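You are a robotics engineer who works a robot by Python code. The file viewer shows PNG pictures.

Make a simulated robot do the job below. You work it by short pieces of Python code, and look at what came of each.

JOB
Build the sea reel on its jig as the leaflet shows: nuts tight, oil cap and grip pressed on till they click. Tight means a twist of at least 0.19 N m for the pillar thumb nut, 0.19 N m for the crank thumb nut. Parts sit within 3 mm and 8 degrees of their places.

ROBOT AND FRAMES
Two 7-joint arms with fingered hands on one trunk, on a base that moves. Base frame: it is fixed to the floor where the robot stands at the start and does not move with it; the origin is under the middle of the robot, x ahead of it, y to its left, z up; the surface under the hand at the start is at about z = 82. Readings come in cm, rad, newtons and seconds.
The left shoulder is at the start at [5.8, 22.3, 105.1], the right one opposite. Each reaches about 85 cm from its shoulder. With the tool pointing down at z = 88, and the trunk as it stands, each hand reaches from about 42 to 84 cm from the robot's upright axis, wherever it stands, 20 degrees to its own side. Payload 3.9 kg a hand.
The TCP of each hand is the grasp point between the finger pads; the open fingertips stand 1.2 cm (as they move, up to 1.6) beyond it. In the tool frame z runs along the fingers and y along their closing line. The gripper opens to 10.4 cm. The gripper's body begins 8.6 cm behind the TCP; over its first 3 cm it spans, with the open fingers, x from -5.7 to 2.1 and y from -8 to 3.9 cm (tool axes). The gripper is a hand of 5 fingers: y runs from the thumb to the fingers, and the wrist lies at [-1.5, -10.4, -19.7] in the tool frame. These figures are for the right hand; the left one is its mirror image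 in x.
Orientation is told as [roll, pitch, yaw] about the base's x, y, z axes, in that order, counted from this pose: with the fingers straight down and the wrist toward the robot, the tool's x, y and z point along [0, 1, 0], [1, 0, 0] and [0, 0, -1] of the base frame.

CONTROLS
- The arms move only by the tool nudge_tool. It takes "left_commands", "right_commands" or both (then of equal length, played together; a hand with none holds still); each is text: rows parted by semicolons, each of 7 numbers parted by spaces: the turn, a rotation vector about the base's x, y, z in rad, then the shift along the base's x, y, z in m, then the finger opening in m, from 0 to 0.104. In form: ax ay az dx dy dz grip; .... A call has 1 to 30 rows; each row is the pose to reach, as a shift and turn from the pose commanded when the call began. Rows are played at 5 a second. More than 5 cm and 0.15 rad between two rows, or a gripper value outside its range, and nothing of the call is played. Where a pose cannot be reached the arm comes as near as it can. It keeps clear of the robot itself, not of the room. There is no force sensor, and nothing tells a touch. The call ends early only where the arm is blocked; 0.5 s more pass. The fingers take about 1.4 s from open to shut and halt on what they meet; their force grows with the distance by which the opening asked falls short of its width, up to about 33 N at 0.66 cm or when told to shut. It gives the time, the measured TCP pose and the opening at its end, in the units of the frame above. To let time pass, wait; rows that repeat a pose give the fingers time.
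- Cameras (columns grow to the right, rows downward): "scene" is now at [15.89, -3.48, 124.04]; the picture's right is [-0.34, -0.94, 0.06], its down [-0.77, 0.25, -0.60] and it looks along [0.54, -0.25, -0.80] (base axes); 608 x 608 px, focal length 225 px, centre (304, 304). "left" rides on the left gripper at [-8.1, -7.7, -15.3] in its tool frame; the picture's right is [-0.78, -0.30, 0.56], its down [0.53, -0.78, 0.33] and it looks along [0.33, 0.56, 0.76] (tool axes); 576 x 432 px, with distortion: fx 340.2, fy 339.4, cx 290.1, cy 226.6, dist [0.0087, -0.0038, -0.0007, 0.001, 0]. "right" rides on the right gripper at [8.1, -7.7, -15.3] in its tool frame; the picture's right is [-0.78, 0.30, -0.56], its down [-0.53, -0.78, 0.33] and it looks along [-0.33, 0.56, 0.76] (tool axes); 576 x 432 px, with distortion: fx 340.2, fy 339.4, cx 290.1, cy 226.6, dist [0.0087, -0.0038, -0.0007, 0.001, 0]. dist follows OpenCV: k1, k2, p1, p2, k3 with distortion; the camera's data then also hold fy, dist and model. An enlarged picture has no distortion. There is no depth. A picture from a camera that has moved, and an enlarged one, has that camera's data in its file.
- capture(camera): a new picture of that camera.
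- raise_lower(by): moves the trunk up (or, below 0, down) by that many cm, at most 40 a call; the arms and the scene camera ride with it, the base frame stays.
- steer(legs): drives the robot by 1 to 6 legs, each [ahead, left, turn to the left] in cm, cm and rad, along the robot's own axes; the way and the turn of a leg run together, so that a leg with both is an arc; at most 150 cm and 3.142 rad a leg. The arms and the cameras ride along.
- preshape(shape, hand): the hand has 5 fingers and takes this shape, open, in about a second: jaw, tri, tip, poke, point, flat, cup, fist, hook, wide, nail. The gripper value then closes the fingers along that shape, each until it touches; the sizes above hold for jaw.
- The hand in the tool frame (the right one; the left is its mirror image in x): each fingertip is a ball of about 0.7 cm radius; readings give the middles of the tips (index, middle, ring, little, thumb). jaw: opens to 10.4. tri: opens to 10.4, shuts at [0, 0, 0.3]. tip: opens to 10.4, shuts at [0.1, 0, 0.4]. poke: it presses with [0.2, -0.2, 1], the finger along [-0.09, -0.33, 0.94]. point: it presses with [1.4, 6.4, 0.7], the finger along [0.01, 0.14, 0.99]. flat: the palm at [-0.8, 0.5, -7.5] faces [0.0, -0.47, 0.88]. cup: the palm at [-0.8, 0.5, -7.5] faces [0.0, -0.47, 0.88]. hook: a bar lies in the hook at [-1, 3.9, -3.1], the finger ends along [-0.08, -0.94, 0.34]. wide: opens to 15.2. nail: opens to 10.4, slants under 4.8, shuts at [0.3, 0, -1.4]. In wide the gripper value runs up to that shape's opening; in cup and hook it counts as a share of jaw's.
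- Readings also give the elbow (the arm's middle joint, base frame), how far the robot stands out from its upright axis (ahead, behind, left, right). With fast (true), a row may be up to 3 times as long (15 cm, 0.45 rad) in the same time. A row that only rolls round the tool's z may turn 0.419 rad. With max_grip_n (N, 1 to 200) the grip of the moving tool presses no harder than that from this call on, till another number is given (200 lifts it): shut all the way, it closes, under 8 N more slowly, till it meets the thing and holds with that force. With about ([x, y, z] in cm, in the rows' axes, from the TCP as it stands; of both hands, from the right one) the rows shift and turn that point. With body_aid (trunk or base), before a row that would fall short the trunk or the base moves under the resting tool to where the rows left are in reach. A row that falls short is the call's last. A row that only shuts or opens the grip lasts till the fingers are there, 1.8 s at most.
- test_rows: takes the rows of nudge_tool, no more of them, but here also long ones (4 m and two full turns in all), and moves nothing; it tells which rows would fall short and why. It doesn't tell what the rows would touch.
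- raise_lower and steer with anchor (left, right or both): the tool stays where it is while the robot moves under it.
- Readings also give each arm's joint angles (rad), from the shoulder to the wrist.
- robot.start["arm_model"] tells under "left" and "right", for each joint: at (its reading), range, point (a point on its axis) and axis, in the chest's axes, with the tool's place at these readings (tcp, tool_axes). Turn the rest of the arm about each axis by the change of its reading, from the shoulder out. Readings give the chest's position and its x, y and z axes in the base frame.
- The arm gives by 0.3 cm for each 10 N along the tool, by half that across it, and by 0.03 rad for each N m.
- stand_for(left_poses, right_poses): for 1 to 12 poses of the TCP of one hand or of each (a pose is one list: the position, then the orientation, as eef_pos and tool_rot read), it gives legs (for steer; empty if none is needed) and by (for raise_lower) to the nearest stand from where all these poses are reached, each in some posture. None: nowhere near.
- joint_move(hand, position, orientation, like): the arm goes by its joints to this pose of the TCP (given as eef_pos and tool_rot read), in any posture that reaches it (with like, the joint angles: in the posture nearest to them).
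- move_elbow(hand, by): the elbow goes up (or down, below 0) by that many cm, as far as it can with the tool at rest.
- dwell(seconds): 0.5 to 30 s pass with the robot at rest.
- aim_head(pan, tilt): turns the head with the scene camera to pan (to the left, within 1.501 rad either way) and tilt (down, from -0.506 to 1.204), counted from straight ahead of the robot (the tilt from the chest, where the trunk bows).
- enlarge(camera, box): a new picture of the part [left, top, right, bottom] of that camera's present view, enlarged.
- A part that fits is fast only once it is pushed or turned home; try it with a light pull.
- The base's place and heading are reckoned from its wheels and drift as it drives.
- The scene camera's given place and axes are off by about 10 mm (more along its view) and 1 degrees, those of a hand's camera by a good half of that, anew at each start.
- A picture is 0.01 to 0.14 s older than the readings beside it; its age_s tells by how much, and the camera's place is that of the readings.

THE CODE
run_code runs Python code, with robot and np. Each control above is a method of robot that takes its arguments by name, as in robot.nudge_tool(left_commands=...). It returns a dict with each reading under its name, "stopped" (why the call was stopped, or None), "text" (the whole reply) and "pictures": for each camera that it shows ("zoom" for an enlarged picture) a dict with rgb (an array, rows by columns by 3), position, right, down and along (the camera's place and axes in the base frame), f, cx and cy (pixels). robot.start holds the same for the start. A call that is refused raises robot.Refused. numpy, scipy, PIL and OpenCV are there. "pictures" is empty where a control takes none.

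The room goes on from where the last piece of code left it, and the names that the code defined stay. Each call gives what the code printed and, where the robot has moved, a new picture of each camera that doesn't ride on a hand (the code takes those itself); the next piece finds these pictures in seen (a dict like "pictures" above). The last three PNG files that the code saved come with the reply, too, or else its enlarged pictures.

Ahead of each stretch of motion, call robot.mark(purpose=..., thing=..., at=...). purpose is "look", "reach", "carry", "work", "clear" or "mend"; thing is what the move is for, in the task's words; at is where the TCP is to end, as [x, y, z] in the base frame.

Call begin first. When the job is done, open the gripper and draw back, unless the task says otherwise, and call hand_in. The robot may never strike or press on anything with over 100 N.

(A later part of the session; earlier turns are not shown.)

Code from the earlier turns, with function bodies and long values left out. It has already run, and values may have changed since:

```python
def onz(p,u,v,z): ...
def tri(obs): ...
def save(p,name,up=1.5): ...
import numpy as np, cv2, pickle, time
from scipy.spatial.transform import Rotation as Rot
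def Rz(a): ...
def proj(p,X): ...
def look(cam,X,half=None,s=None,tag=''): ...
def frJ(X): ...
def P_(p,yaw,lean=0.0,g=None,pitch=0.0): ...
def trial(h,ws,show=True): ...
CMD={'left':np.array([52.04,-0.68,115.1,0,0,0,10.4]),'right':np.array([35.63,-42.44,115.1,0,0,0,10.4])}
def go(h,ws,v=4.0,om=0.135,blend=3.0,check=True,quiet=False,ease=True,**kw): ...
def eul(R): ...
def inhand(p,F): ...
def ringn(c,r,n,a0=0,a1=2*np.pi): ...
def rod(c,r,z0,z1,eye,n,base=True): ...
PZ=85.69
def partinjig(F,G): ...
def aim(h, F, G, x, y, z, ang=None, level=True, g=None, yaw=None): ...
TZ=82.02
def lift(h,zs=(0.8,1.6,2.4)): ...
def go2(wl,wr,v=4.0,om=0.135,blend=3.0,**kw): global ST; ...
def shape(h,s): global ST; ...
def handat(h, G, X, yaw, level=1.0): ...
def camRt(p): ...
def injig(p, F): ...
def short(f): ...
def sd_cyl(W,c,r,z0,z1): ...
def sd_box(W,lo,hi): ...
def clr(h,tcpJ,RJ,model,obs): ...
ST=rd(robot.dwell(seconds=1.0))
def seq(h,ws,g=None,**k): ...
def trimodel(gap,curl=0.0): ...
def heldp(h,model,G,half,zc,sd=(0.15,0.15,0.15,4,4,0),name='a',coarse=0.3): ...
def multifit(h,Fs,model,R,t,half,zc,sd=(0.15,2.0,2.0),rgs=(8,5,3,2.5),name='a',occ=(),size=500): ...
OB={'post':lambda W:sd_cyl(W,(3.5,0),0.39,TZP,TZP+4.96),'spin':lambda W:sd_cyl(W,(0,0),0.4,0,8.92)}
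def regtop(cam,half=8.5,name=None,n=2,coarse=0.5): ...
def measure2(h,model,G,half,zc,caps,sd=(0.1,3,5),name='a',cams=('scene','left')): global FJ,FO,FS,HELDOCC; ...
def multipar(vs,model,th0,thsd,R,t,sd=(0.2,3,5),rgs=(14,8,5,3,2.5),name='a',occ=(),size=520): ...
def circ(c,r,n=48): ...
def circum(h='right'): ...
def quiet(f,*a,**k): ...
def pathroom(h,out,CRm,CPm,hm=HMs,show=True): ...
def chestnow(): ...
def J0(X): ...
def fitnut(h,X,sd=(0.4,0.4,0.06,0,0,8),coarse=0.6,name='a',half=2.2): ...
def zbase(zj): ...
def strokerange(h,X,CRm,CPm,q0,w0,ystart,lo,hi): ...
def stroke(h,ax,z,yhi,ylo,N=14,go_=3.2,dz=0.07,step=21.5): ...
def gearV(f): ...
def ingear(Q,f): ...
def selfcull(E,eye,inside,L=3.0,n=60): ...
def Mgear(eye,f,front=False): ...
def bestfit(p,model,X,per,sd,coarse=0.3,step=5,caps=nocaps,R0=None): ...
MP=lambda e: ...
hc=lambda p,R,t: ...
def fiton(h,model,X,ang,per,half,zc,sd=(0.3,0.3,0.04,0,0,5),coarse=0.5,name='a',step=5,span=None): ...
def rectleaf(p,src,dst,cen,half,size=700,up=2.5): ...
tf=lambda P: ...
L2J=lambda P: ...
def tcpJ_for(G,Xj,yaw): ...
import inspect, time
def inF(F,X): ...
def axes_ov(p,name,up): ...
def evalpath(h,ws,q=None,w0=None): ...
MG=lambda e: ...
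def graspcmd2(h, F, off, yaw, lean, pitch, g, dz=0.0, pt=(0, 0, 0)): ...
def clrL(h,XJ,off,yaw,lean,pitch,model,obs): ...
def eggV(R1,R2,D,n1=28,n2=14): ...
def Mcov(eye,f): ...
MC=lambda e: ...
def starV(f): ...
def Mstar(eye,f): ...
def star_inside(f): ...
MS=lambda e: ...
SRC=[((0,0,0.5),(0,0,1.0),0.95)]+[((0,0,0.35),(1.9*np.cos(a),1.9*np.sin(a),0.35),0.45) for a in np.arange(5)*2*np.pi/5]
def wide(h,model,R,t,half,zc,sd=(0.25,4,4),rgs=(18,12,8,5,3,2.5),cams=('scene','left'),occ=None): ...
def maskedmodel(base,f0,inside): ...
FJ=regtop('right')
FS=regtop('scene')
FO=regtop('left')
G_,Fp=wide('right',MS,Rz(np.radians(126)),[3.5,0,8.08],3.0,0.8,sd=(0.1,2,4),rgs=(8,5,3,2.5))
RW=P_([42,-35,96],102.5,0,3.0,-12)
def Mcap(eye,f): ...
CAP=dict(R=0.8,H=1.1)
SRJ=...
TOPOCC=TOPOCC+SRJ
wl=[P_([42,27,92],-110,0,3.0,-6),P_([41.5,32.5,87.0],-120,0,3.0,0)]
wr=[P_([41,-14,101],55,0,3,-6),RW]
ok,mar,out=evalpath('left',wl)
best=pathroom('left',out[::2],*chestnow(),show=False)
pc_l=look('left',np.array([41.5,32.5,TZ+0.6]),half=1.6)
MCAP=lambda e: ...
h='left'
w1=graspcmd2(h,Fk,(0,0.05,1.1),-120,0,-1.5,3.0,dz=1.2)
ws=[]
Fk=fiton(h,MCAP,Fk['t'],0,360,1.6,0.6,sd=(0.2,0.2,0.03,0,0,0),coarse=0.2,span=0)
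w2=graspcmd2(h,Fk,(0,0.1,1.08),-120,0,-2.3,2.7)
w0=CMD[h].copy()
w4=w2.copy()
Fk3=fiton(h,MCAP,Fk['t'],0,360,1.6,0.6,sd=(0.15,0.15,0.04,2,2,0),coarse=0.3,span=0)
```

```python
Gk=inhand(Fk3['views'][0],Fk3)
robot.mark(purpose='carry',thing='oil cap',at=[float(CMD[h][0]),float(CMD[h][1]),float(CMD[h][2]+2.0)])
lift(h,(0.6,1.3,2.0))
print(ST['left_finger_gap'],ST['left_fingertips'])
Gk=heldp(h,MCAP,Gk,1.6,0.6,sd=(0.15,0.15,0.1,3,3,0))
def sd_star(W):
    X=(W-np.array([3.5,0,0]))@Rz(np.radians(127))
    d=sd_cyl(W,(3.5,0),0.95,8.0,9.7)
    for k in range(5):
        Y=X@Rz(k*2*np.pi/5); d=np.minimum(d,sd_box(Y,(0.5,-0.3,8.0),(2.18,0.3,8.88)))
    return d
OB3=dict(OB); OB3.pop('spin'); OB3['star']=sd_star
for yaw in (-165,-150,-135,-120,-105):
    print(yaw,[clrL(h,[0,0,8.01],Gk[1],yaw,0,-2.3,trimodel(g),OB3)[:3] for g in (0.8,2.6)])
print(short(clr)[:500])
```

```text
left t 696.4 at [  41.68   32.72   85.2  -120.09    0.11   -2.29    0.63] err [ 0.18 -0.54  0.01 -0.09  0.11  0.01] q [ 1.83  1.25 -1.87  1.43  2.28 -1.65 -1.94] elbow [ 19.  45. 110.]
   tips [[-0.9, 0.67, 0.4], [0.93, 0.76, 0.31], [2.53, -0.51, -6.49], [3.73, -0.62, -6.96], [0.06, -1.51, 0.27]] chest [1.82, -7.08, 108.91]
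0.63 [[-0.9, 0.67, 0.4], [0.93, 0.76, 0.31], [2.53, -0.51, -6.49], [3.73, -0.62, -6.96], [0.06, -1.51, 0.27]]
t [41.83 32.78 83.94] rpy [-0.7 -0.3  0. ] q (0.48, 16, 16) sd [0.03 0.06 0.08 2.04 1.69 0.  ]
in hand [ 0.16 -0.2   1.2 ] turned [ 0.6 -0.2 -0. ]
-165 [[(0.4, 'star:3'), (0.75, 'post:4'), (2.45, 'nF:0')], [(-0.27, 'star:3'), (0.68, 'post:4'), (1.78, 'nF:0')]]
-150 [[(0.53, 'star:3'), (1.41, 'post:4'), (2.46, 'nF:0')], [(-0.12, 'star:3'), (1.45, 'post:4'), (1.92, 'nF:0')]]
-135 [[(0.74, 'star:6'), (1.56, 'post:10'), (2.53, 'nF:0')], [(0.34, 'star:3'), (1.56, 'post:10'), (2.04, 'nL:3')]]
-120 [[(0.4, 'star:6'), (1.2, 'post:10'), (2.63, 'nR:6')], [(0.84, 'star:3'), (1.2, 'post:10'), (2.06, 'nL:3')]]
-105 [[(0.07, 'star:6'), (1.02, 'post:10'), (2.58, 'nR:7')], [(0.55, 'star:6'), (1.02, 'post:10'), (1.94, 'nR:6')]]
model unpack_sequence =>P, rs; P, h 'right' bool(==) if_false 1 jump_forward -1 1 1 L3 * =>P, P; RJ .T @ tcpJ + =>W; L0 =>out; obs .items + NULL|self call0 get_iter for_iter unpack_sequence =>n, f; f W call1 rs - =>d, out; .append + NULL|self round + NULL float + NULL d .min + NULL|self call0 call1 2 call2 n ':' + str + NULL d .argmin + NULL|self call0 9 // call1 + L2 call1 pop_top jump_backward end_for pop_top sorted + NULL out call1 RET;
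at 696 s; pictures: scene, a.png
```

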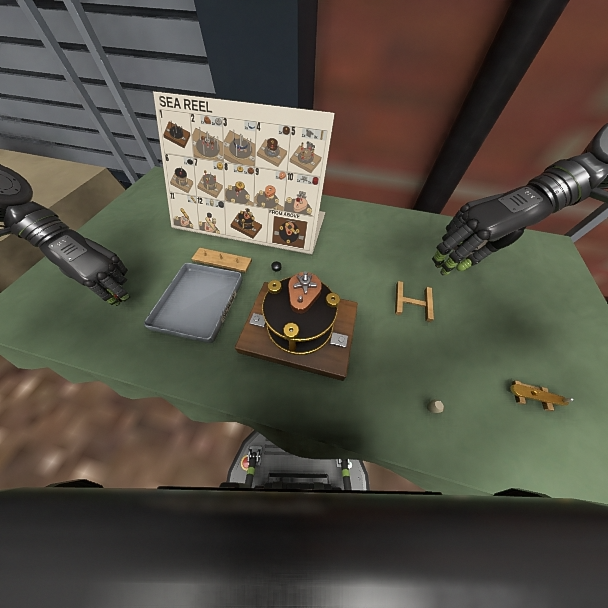

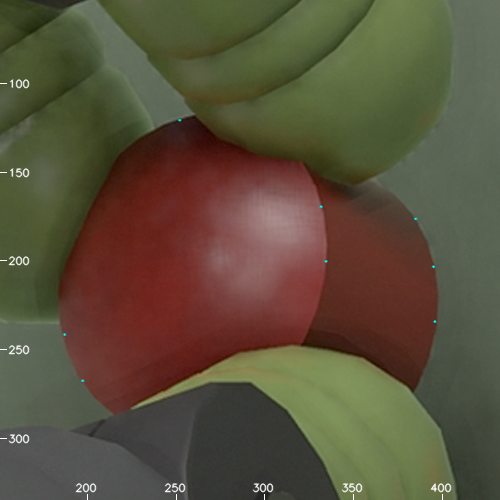

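```python
wj=handat(h,Gk,frJ(np.array([0,0,PZ+9.6])),-128,level=0.5); wj[6]=0; wj[:2]+=[-0.2,0.25]; print(wj.round(2))
ws_all=[P_([41,27,91],-121,0,0,-2.3),P_([37.5,6,99.5],-126,0,0,-2.3),wj+[0,0,2.6,0,0,0,0],wj]
ok,mar,out=evalpath(h,ws_all+[wj-[0,0,1.7,0,0,0,0]]); best=pathroom(h,out[::2],*chestnow(),show=False)
t_=trial(h,ws_all+[wj-[0,0,1.7,0,0,0,0]],show=False)[1][:200]
print(ok,mar.round(2),best['board'],t_)
assert t_.startswith('every')
robot.mark(purpose='carry',thing='oil cap',at=[float(v) for v in wj[:3]])
go(h,ws_all,v=3.2,blend=3)
CAPC=[((0,0,0.5),(0,0,0.6),0.85)]
Gk,Fq=measure2(h,MCAP,Gk,1.8,0.5,CAPC,sd=(0.15,3,0),cams=('scene','right'))
print(Fq['t'].round(2),eul(Fq['R']).round(1))
```

```text
[  35.35   -7.1    96.49 -127.99   -0.23   -2.07    0.  ]
True [0.9  0.92 0.7  0.63 0.38 0.36 1.1 ] (23.9, 'hand', [-5.0, 40.0, 86.0]) every row is in reach
left t 700.7 at [  35.49   -7.63   96.46 -128.23   -0.29   -2.01    0.64] err [ 0.14 -0.53 -0.03 -0.24 -0.06  0.06] q [ 2.02  0.52 -1.74  1.86  2.44 -1.11 -1.08] elbow [ 34.  29. 118.]
   tips [[-0.9, 0.67, 0.4], [0.97, 0.89, 0.38], [2.46, -0.41, -6.47], [3.73, -0.62, -6.96], [0.12, -1.45, 0.26]] chest [1.79, -7.39, 109.21]
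t [35.73 -7.35 85.61] rpy [ -0.4  -0.2 -15. ] q (0.28, 328, 365) sd [0.01 0.01 0.02 0.08 0.13 0.13]
t [35.9  -7.28 85.48] rpy [ -0.3  -0.6 -14.7] q (0.26, 546, 554) sd [0.02 0.01 0.04 0.09 0.09 0.09]
t [35.78 -7.29 85.72] rpy [  0.1  -0.3 -14.3] q (0.31, 610, 617) sd [0.01 0.03 0.02 0.05 0.06 0.1 ]
hand only: part in jig [ 0.05 -0.25  9.61] [0.2 0.1 6.9]
t [ 0.04 -0.28  9.57] rpy [2.2 1.6 6.9] q [('left', 0.82, 15), ('scene', 0.44, 15), ('right', 1.42, 16)] sd [0.02 0.02 0.02 1.74 1.26 0.  ]
   in hand [ 0.16 -0.17  1.23] shift [-0.    0.04  0.03] turned [ 1.  -2.3 -0.1]
[ 0.04 -0.28  9.57] [2.2 1.6 6.9]
at 701 s; pictures: scene, a.png
```

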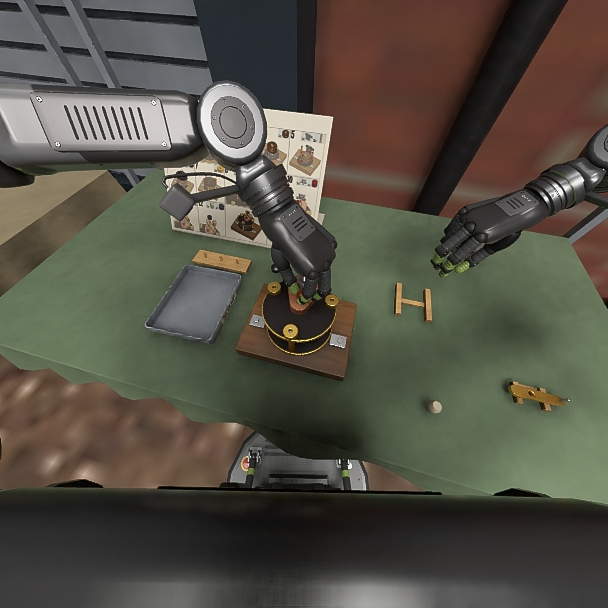

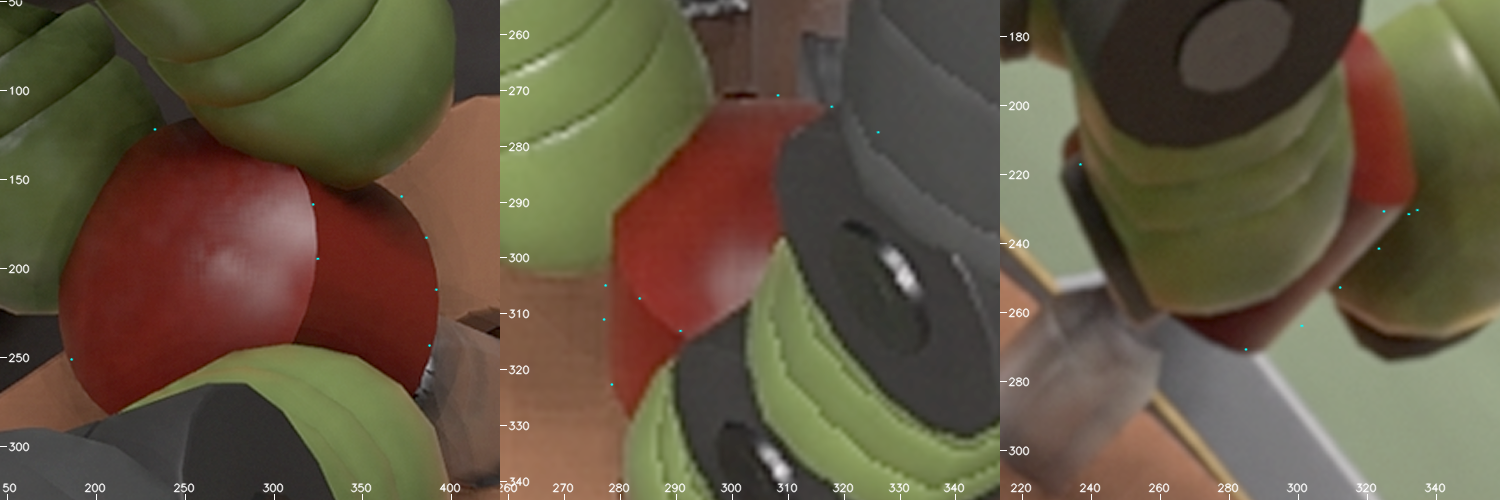

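```python
def capviews(X,half=1.5):
    return [injig(look(c,inF(F_,X),half=half),F_) for c,F_ in (('left',FJ),('scene',FS),('right',FO))]
def crop_ov(p,curves,X,half,size=520,gam=0.6):
    import cv2
    uv=proj(p,np.array([X]))[0]; d=np.linalg.norm(camRt(p)[1]-X); r=p['f']*half/d; s=size/(2*r)
    M=np.array([[s,0,size/2-s*uv[0]],[0,s,size/2-s*uv[1]]])
    im=cv2.warpAffine((255*(p['rgb']/255.)**gam).astype(np.uint8),M,(size,size),flags=cv2.INTER_CUBIC)
    for P,col in curves:
        for q in proj(p,P)@M[:,:2].T+M[:,2]:
            if 0<=q[0]<size and 0<=q[1]<size: cv2.circle(im,(int(round(q[0])),int(round(q[1]))),1,col,-1)
    return im,M
def capov(vs,R,t,name='a',half=1.5):
    from PIL import Image
    cv=[(circ([0,0,z],CAP['R'],60)@R.T+t,c) for z,c in ((0,(0,255,255)),(CAP['H'],(255,255,0)))]+[(circ([0,0,8.92],0.25,24),(0,255,0)),(circ([0,0,8.66],0.4,30),(0,255,0))]
    out=[crop_ov(p,cv,t+np.array([0,0,0.2]),half) for p in vs]
    Image.fromarray(np.hstack([o[0] for o in out])).save(name+'.png'); return [o[1] for o in out]
vs=capviews(Fq['t']+[0,0,0.3])
Ms=capov(vs,Fq['R'],Fq['t'])
```

```text
at 701 s; pictures: a.png
```

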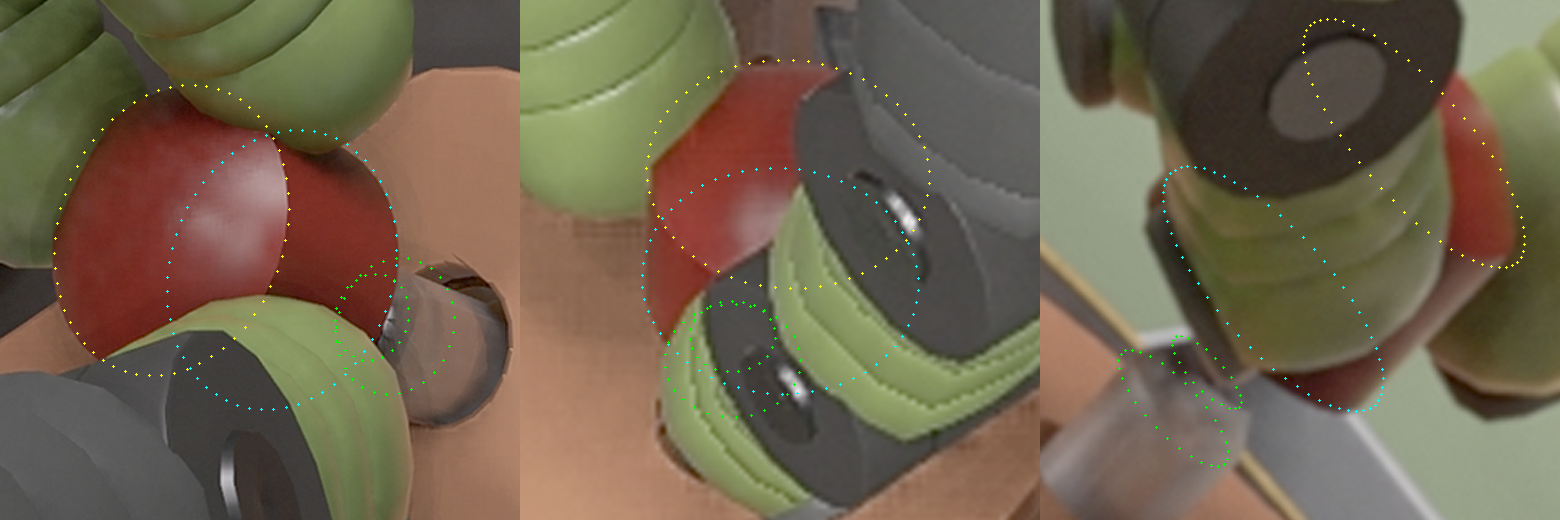

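```python
from scipy.optimize import least_squares
def uncrop(M,pts,k): 
    P=np.array(pts,float)-[520*k,0]; return (P-M[:,2])/M[0,0]
def ray(p,uv):
    R,t=camRt(p); o=t
    X=np.array([onz(p,u,v,0.0) for u,v in uv]); d=X-o; return o,d/np.linalg.norm(d,axis=1)[:,None]
def res_circ(p,uv,R,t,z,r):
    C=circ([0,0,z],r,360)@R.T+t; q=proj(p,C); d=np.linalg.norm(camRt(p)[1]-t)
    return np.array([np.min(np.linalg.norm(q-u,axis=1)) for u in uv])*d/p['f']
def res_side(p,uv,R,t,r):
    o,d=ray(p,uv); a=R[:,2]; n=np.cross(d,a); n/=np.linalg.norm(n,axis=1)[:,None]
    return np.abs(n@(t-o))-r
obs=[(0,'top',[(275,140),(286,180),(288,215),(282,255),(267,294),(55,262),(60,300),(78,338),(100,358)]),
     (0,'bot',[(352,153),(378,180),(394,222),(397,265),(389,310),(378,337)]),
     (1,'top',[(657,218),(685,255),(716,273)]),(1,'side',[(650,185),(646,250)]),(1,'bot',[(646,300),(660,338)]),
     (2,'top',[(1452,250),(1480,262),(1503,260),(1517,235)]),(2,'side',[(1480,295),(1420,355),(1385,390)]),(2,'bot',[(1355,409),(1320,402),(1280,382),(1150,200),(1160,178)])]
def fitcap(vs,Ms,obs,R0,t0,Hc=None,Rc=None):
    Hc=Hc or CAP['H']; Rc=Rc or CAP['R']
    def f(x):
        R=Rot.from_rotvec([x[3],x[4],0]).as_matrix()@R0; t=t0+x[:3]; o=[]
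        for k,kind,pts in obs:
            uv=uncrop(Ms[k],pts,k)
            o.append(res_side(vs[k],uv,R,t,Rc) if kind=='side' else res_circ(vs[k],uv,R,t,Hc if kind=='top' else 0,Rc))
        return np.concatenate(o+[x[3:]*0.1])
    r=least_squares(f,np.zeros(5),diff_step=None,x_scale=[.1,.1,.1,.05,.05],jac='3-point',loss='soft_l1',f_scale=0.03)
    R=Rot.from_rotvec([r.x[3],r.x[4],0]).as_matrix()@R0; t=t0+r.x[:3]
    print('cap',t.round(2),'axis',R[:,2].round(3),'tilt',np.degrees(np.arccos(R[2,2])).round(1),'res',np.abs(r.fun).mean().round(3))
    return R,t
Rk,tk=fitcap(vs,Ms,obs,Fq['R'],Fq['t'])
for k,pts in ((0,[(415,275),(470,297),(412,422)]),(2,[(1055,430),(1110,370),(1150,515),(1225,460)])):
    print(k,res_side(vs[k],uncrop(Ms[k],pts,k),np.eye(3),np.array([0,0,8.5]),0.4).round(2))
Ms2=capov(vs,Rk,tk)
```

```text
Traceback (most recent call last):
  File "code401", line 23, in f
    o.append(res_side(vs[k],uv,R,t,Rc) if kind=='side' else res_circ(vs[k],uv,R,t,Hc if kind=='top' else 0,Rc))
             ~~~~~~~~^^^^^^^^^^^^^^^^^
  File "code401", line 11, in res_side
    o,d=ray(p,uv); a=R[:,2]; n=np.cross(d,a); n/=np.linalg.norm(n,axis=1)[:,None]
        ~~~^^^^^^
  File "code401", line 6, in ray
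    X=np.array([onz(p,u,v,0.0) for u,v in uv]); d=X-o; return o,d/np.linalg.norm(d,axis=1)[:,None]
                ~~~^^^^^^^^^^^
  File "code9", line 14, in onz
    o,d=ray(p,u,v); return o+d*(z-o[2])/d[2]
        ~~~^^^^^^^
TypeError: ray() takes 2 positional arguments but 3 were given
at 701 s; pictures: none, as the robot has not moved
```

```python
rays_=ray
import gc,types
old=[o for o in gc.get_objects() if isinstance(o,types.FunctionType) and o.__name__=='ray' and o is not rays_]
print(old)
print(short(proj)); print(short(camRt)); print(short(tri))
```

```text
[<function ray at 0x7f85e3d7bb00>]
camRt + NULL p call1 unpack_sequence =>R, t; projc + NULL p np .asarray X float call2 t - R @ call2 RET;
_camRt0 + NULL p call1 unpack_sequence =>R, t; p .get + NULL|self 'fix' call1 =>f; f if_not_none R, t L2 RET; f 0 [] R @ f 0 [] t @ f 1 [] + L2 RET;
np .zeros + NULL|self (3, 3) call1 =>A; np .zeros + NULL|self 3 call1 =>b; obs get_iter for_iter unpack_sequence =>p, u; =>v; ray + NULL p, u v call3 unpack_sequence =>o, d; np .eye + NULL|self 3 call1 np .outer + NULL|self d, d call2 - =>M, A; M += =>A, b; M, o @ += =>b; jump_backward end_for pop_top np .linalg .solve + NULL|self A, b call2 =>X; X, obs get_iter p u v swap L0 swap get_iter for_iter unpack_sequence =>p, u; =>v; round + NULL float + NULL np .linalg .norm + NULL|self np .cross + NULL|self X ray + NULL p, u v call3 0 [] - ray + NULL p, u v call3 1 [] call2 call1 call1 2 call2 list_append jump_backward end_for pop_top swap =>v; =>u; =>p; L2 RET; swap pop_top swap =>v; =>u; =>p; reraise
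at 701 s; pictures: none, as the robot has not moved
```

```python
ray=old[0]; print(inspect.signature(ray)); print(onz(vs[0],288,217,9.0))
def res_side(p,uv,R,t,r):
    od=[ray(p,u,v) for u,v in uv]; o=od[0][0]; d=np.array([x[1] for x in od]); a=R[:,2]; n=np.cross(d,a); n/=np.linalg.norm(n,axis=1)[:,None]
    return np.abs(n@(t-o))-r
Rk,tk=fitcap(vs,Ms,obs,Fq['R'],Fq['t'])
for k,pts in ((0,[(415,275),(470,297),(412,422)]),(2,[(1055,430),(1110,370),(1150,515),(1225,460)])):
    print(k,res_side(vs[k],uncrop(Ms[k],pts,k),np.eye(3),np.array([0,0,8.5]),0.4).round(2))
Ms2=capov(vs,Rk,tk)
```

```text
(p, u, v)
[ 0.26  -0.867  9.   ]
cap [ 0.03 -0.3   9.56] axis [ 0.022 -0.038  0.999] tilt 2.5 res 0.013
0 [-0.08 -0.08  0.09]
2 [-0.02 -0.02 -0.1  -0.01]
at 701 s; pictures: a.png
```

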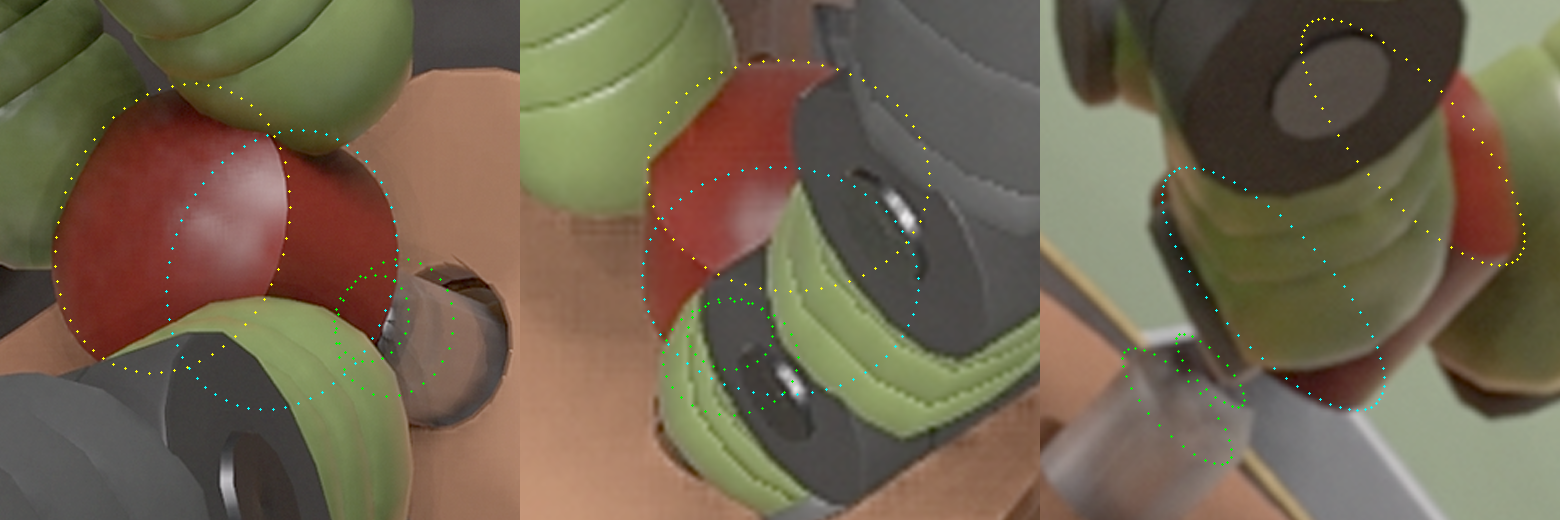

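```python
def Mspin(eye,f=None):
    return rod((0,0),0.395,8.15,8.62,eye,8,False)+[ringn((0,0,8.92),0.25,16)]
sp=[(0,[(415,275),(470,297),(412,422)]),(2,[(1055,430),(1110,370),(1150,515),(1225,460)])]
r=least_squares(lambda x: np.concatenate([res_side(vs[k],uncrop(Ms[k],pts,k),np.eye(3),np.array([x[0],x[1],8.5]),x[2]) for k,pts in sp]+[x[:2]*0.3]),[0,0,0.4]); print(r.x.round(3),r.fun.round(2))
# the same from the earlier unobstructed views of the star step
for p in Fp['views']:
    uv=proj(p,np.array([[0,0,8.92]]))[0]; print(p['cam'],uv.round(), p['rgb'].shape)
ims=[crop_ov(p,[(circ([0,0,8.92],0.25,24),(0,255,0)),(circ([0,0,8.66],0.4,30),(0,255,0)),(circ([0,0,8.01],0.4,30),(0,255,255))],np.array([0,0,8.5]),1.0)[0] for p in (Fp['views'][1],vs[0],vs[2])]
from PIL import Image
Image.fromarray(np.hstack(ims)).save('a.png')
```

```text
[-0.033  0.172  0.372] [-0.03 -0.02  0.08  0.03  0.03 -0.08  0.01 -0.01  0.05]
right [ 49. 247.] (435, 576, 3)
scene [274. 396.] (608, 608, 3)
left [422.  99.] (435, 576, 3)
at 701 s; pictures: a.png
```

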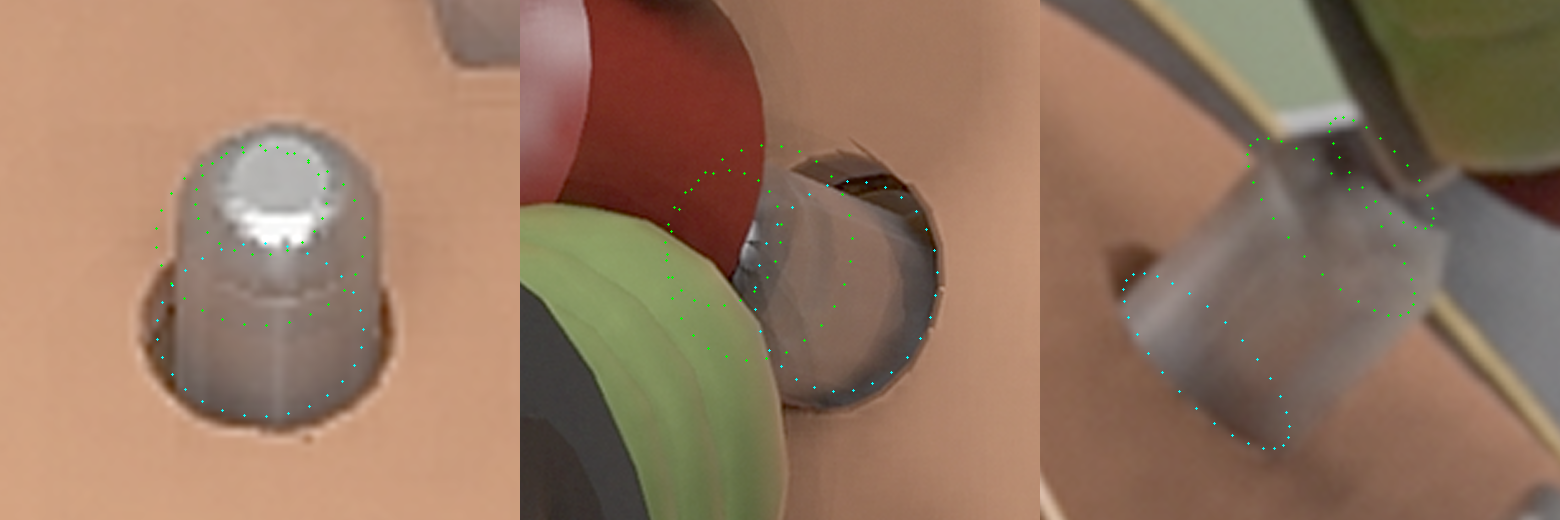

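```python
Gk=inhand(vs[0],dict(R=Rk,t=tk)); print(Gk[1].round(2))
SPX=(0.07,-0.06)
w=aim(h,FJ,Gk,SPX[0],SPX[1],9.05,g=0); print(w.round(2))
robot.mark(purpose='carry',thing='oil cap',at=[float(v) for v in w[:3]])
seq(h,[(CMD[h]+w)/2,w])
def regall(hands=('left','right')):
    global FJ,FS,FO
    FJ=quiet(regtop,hands[0]); FS=quiet(regtop,'scene'); FO=quiet(regtop,hands[1])
    print('jig',[(F_['t'].round(2).tolist(),F_['q'][0]) for F_ in (FJ,FS,FO)])
regall()
Rk,tk=partinjig(FJ,Gk); print(tk.round(2),Rk[:,2].round(3))
vs=capviews(tk+[0,0,0.3]); Ms=capov(vs,Rk,tk)
```

```text
[ 0.16 -0.15  1.25]
[  35.43   -6.83   95.98 -128.09    1.81   -3.59    0.  ]
left t 701.6 at [  35.65   -7.36   96.05 -128.4     2.01   -3.38    0.73] err [ 0.22 -0.53  0.07 -0.31  0.19  0.21] q [ 2.    0.56 -1.74  1.89  2.42 -1.08 -1.11] elbow [ 34.  30. 117.]
jig [([35.69, -7.47, 85.63], 0.25), ([35.87, -7.31, 85.7], 0.27), ([35.76, -7.31, 85.79], 0.31)]
[ 0.08 -0.02  9.06] [-0.005 -0.003  1.   ]
at 702 s; pictures: scene, a.png
```

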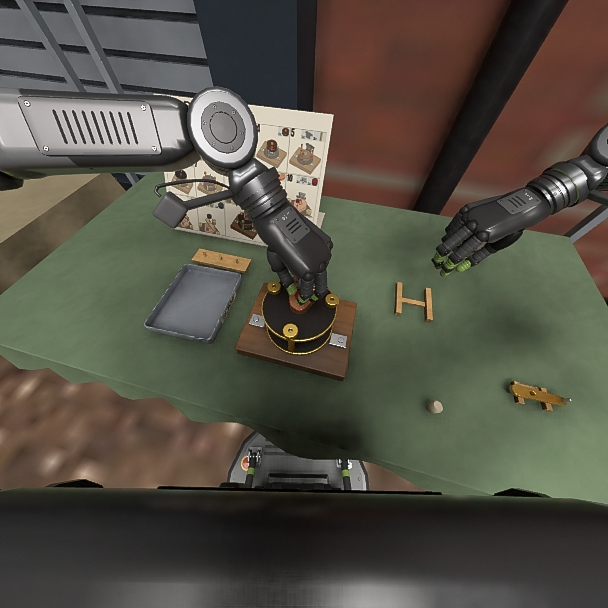

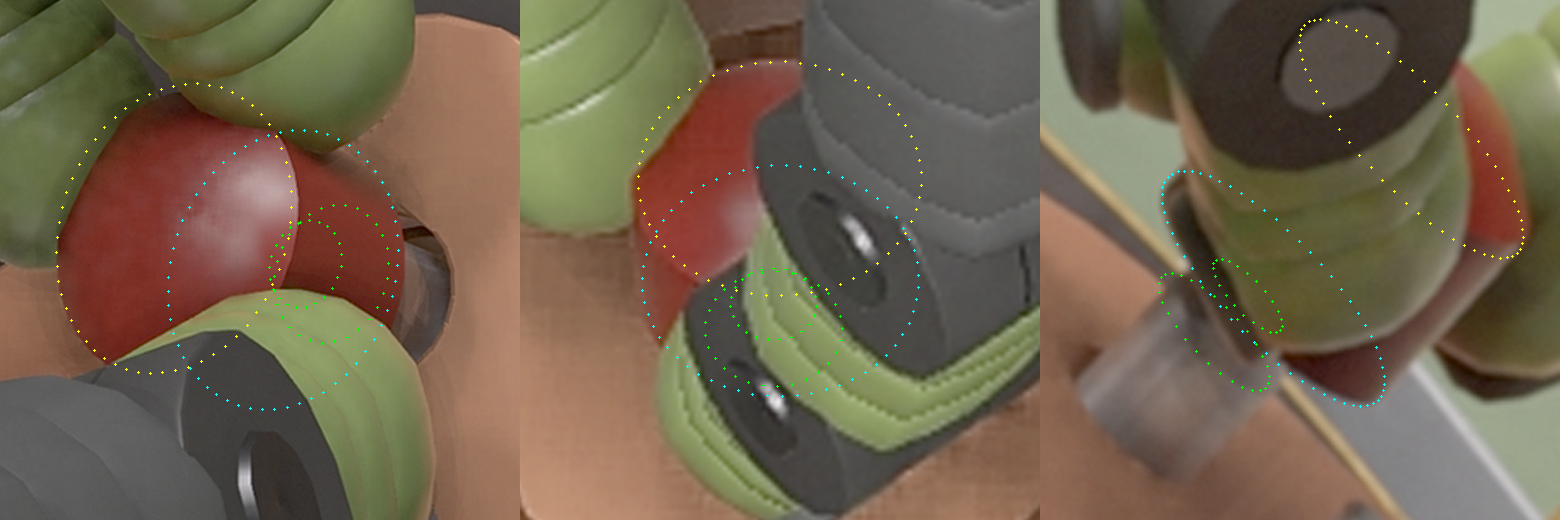

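```python
print(h, CMD[h].round(2), ST['left_finger_gap'])
h='left'
ws=[aim(h,FJ,Gk,SPX[0],SPX[1]-0.03,z,g=0) for z in (9.0,8.8,8.6,8.4)]
robot.mark(purpose='carry',thing='oil cap',at=[float(v) for v in ws[-1][:3]])
seq(h,ws)
regall()
Rk,tk=partinjig(FJ,Gk); print(tk.round(2),Rk[:,2].round(3),ST['left_fingertips'])
vs=capviews(tk+[0,0,0.3]); Ms=capov(vs,Rk,tk)
```

```text
left [  35.43   -6.83   95.98 -128.09    1.81   -3.59    0.  ] 0.73
left t 702.9 at [  35.56   -7.37   95.3  -128.34    1.43   -3.78    0.66] err [ 0.15 -0.47 -0.02 -0.26 -0.17  0.05] q [ 1.98  0.56 -1.74  1.89  2.42 -1.07 -1.12] elbow [ 34.  30. 117.]
jig [([35.71, -7.34, 85.57], 0.3), ([35.88, -7.28, 85.69], 0.26), ([35.78, -7.3, 85.77], 0.28)]
[ 0.08 -0.11  8.38] [0.007 0.003 1.   ] [[-0.9, 0.67, 0.4], [0.91, 0.93, 0.44], [2.46, -0.41, -6.47], [3.73, -0.62, -6.96], [0.01, -1.51, 0.31]]
at 703 s; pictures: scene, a.png
```

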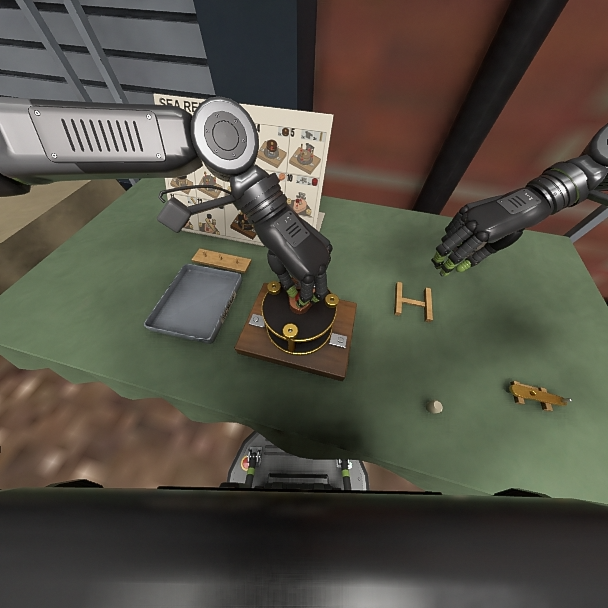

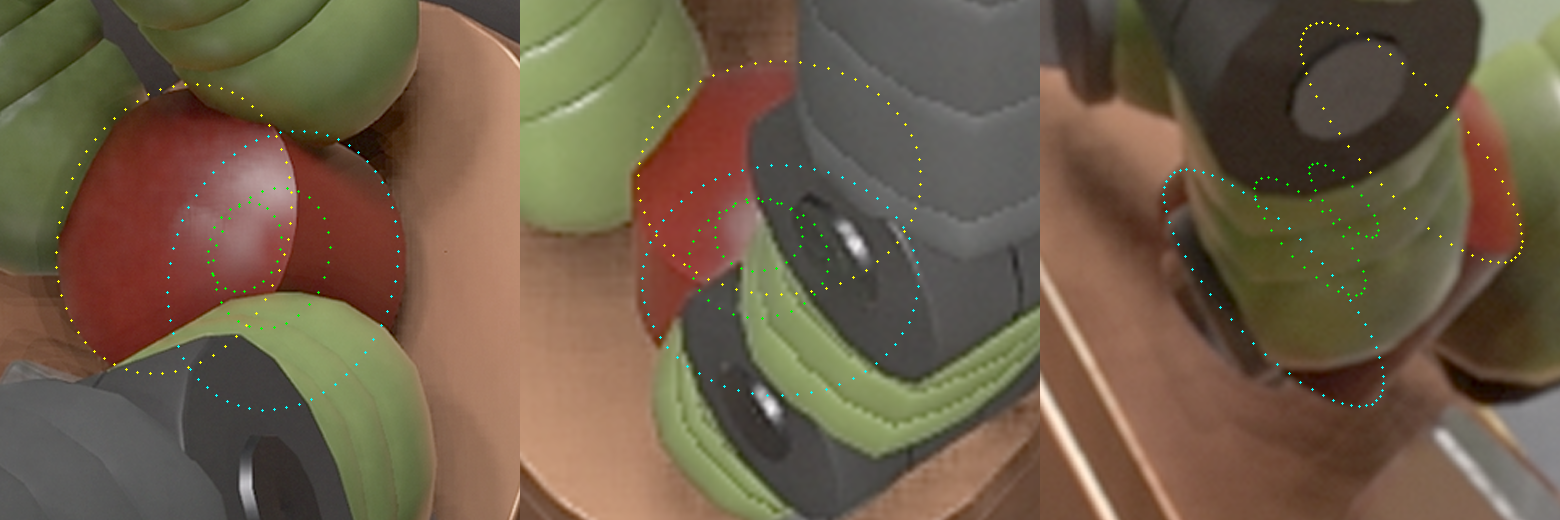

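```python
def capstate(name='a',G=None):
    global vs,Ms,Rk,tk
    regall()
    Rk,tk=partinjig(FJ,Gk if G is None else G); print('by hand pose',tk.round(2),Rk[:,2].round(3),'gap',ST['left_finger_gap'],[ST['left_fingertips'][i] for i in (0,1,4)])
    vs=capviews(tk+[0,0,0.3]); Ms=capov(vs,Rk,tk,name)
ws=[aim(h,FJ,Gk,SPX[0],SPX[1]-0.03,z,g=0) for z in (8.3,8.15,8.0,7.85,7.85)]
robot.mark(purpose='work',thing='oil cap',at=[float(v) for v in ws[-1][:3]])
seq(h,ws,max_grip_n=18)
capstate()
```

```text
left t 704.1 at [  35.61   -7.22   95.06 -128.17    1.83   -3.5     0.61] err [ 0.22 -0.33  0.27 -0.07 -0.08 -0.  ] q [ 1.98  0.56 -1.74  1.89  2.4  -1.06 -1.12] elbow [ 34.  30. 116.]
jig [([35.78, -7.21, 85.64], 0.26), ([35.89, -7.26, 85.7], 0.27), ([35.78, -7.3, 85.79], 0.27)]
by hand pose [ 0.09 -0.05  8.13] [-0.002  0.002  1.   ] gap 0.61 [[-0.9, 0.62, 0.37], [1.11, 0.8, 0.29], [0.03, -1.32, 0.19]]
at 704 s; pictures: scene, a.png
```

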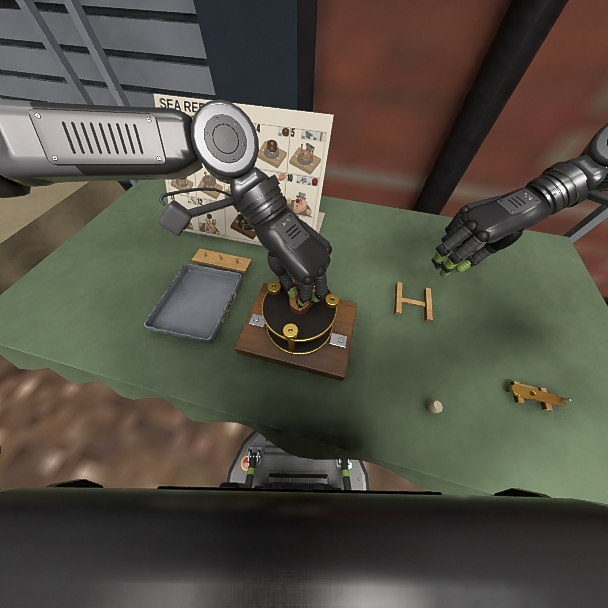

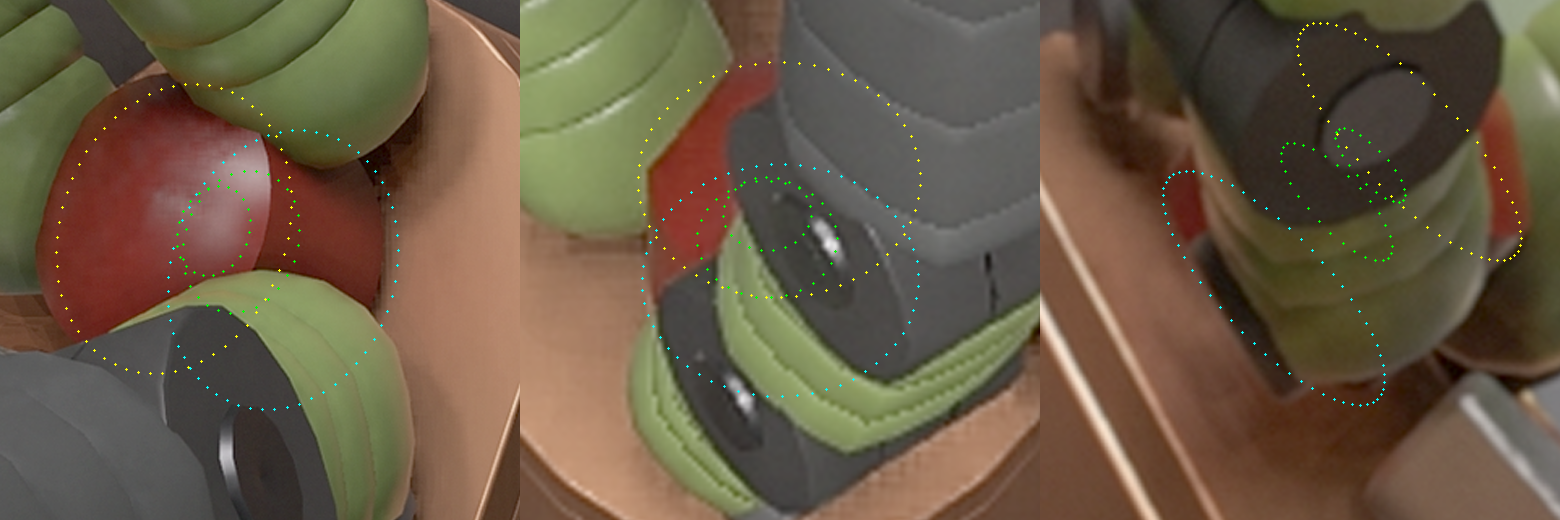

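```python
wa=CMD[h].copy(); wa[2]+=0.3
wb=wa.copy(); wb[6]=2.3
wc=wb.copy(); wc[2]+=0.7; wd=wb.copy(); wd[2]+=1.45
robot.mark(purpose='work',thing='oil cap',at=[float(v) for v in wd[:3]])
seq(h,[wb,wb,wc,wd])
regall()
def capfit(name='a',t0=(0.05,-0.08,8.12)):
    G_,F_=multifit('left',{'left':FJ,'scene':FS,'right':FO},MCAP,np.eye(3),np.array(t0,float),1.6,0.5,sd=(0.1,2,0),rgs=(14,8,5,3,2.5),name=name,occ=SRJ+[((3.5,0,8),(3.5,0,11.15),0.4)])
    return F_
Fk=capfit()
vs=capviews(Fk['t']+[0,0,0.3]); Ms=capov(vs,Fk['R'],Fk['t'],'b')
```

```text
left t 705.4 at [  35.61   -7.32   96.42 -128.4     1.72   -3.55    2.31] err [ 0.22 -0.43 -0.12 -0.3  -0.19 -0.06] q [ 2.    0.56 -1.72  1.89  2.42 -1.09 -1.1 ] elbow [ 34.  30. 117.]
jig [([35.82, -7.37, 85.56], 0.25), ([35.88, -7.29, 85.71], 0.29), ([35.79, -7.3, 85.76], 0.31)]
t [ 0.1  -0.02  8.27] rpy [0.7 0.6 0. ] q [('left', 0.56, 42), ('scene', 0.37, 44), ('right', 0.88, 42)] sd [0.01 0.01 0.01 0.65 0.58 0.  ]
at 705 s; pictures: scene, a.png, b.png
```

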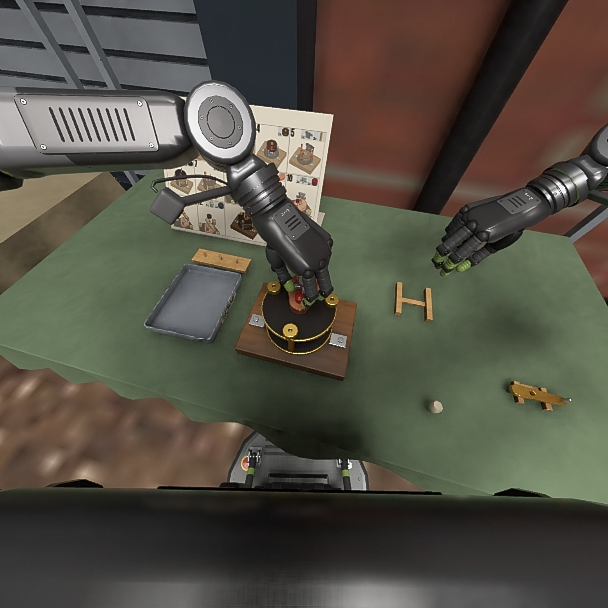

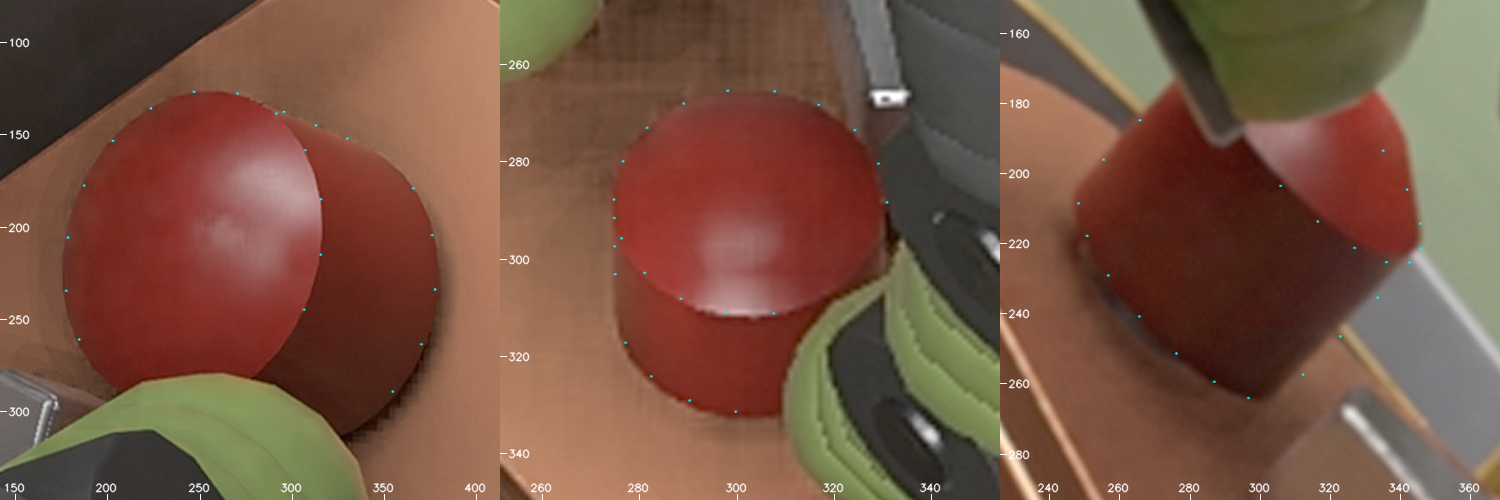

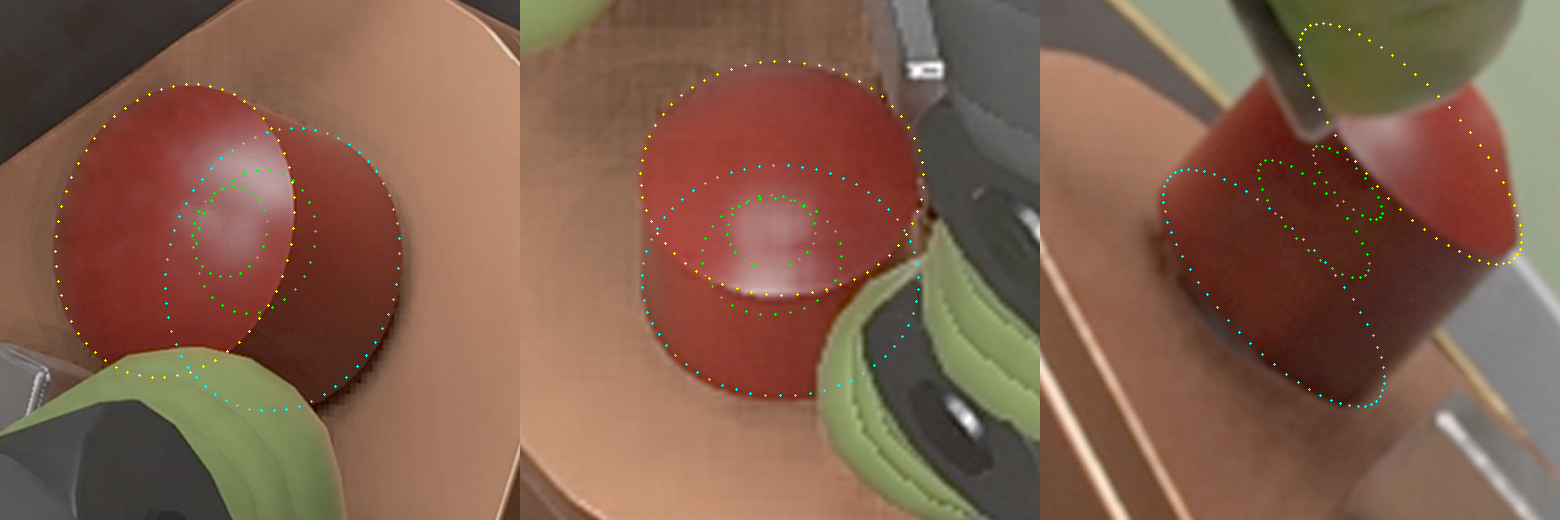

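```python
Gn=(Gk[0],np.array([0.03,0.3,0.36]))   # nest centre in the tool frame
w=aim(h,FJ,Gn,0.1,-0.02,10.4,g=0); print(w.round(2),CMD[h].round(2))
robot.mark(purpose='work',thing='oil cap',at=[float(v) for v in w[:3]])
seq(h,[w,w,w],max_grip_n=12)
print(ST['left_finger_gap'],ST['left_fingertips']); print(circum(h))
print(short(circum)[:500])
```

```text
[  35.87   -6.64   96.47 -128.09    1.8    -3.47    0.  ] [  35.39   -6.89   96.54 -128.1     1.91   -3.49    2.3 ]
left t 706.5 at [  36.2    -7.12   96.46 -128.29    1.83   -3.5     0.  ] err [ 0.33 -0.48 -0.01 -0.19  0.03 -0.02] q [ 2.02  0.56 -1.74  1.87  2.44 -1.09 -1.13] elbow [ 34.  30. 117.]
0.0 [[-0.92, 0.36, 0.42], [0.87, 0.35, 0.4], [2.56, -0.74, -5.48], [3.62, -0.7, -6.17], [0.01, -0.97, 0.32]]
(array([-0.027, -0.006]), np.float64(0.9649777108754078), np.float64(0.38000000000000006))
np .array + NULL|self ST h '_fingertips' + [] call1 L0 (0, 1, 4) list_extend [] =>T; 2 T 1 None : None 2 : L2 [] T 0 None 2 : L2 [] - * =>A, T; 1 None : None 2 : L2 [] 2 ** .sum + NULL|self 1 call1 T 0 None 2 : L2 [] 2 ** .sum + NULL|self call0 - =>b; np .linalg .solve + NULL|self A, b call2 =>c, c; np .linalg .norm + NULL|self T 0 None 2 : L2 [] c - call1 T None None : 2 L2 [] .mean + NULL|self call0 L3 RET;
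at 706 s; pictures: scene
```

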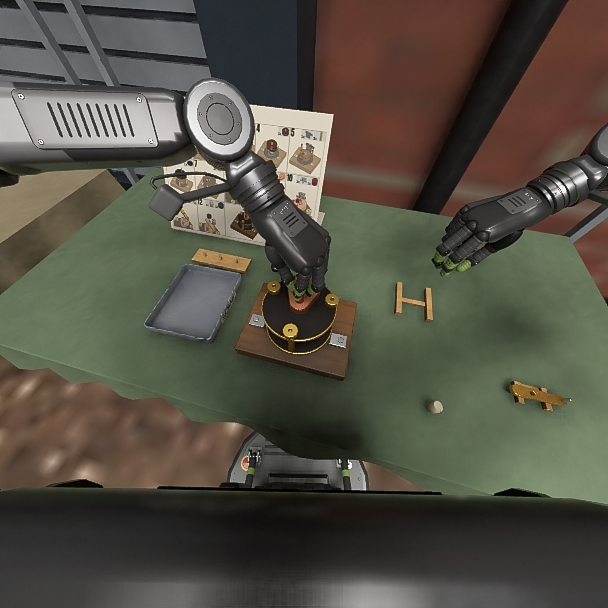

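```python
FJ=quiet(regtop,'left')
Gn=(Gk[0],np.array([-0.02,0.0,0.38]))
ws=[aim(h,FJ,Gn,0.1,-0.03,z,g=0) for z in (10.3,10.0,9.7,9.4,9.1,9.1)]
robot.mark(purpose='work',thing='oil cap',at=[float(v) for v in ws[-1][:3]])
seq(h,ws,max_grip_n=25)
regall()
print('nest',partinjig(FJ,Gn)[1].round(2),ST['left_finger_gap'],[ST['left_fingertips'][i] for i in (0,1,4)])
Fk=capfit(t0=(0.08,-0.03,8.15))
vs=capviews(Fk['t']+[0,0,0.3]); Ms=capov(vs,Fk['R'],Fk['t'],'b')
```

```text
left t 708.2 at [  36.02   -7.38   96.21 -128.06    1.72   -3.04    0.  ] err [ 0.35 -0.44  1.    0.01  0.35  0.2 ] q [ 2.01  0.55 -1.74  1.87  2.43 -1.08 -1.12] elbow [ 34.  30. 117.]
jig [([35.73, -7.33, 85.67], 0.31), ([35.89, -7.28, 85.68], 0.27), ([35.77, -7.3, 85.79], 0.27)]
nest [ 0.23 -0.02 10.08] 0.0 [[-0.96, 0.24, 0.41], [0.86, -0.06, 0.19], [-0.05, -0.22, 0.12]]
t [ 0.09 -0.04  8.15] rpy [ 1.2 -1.1 -0. ] q [('left', 0.53, 22), ('scene', 0.47, 19), ('right', 0.9, 43)] sd [0.01 0.01 0.01 0.62 0.82 0.  ]
at 708 s; pictures: scene, a.png, b.png
```

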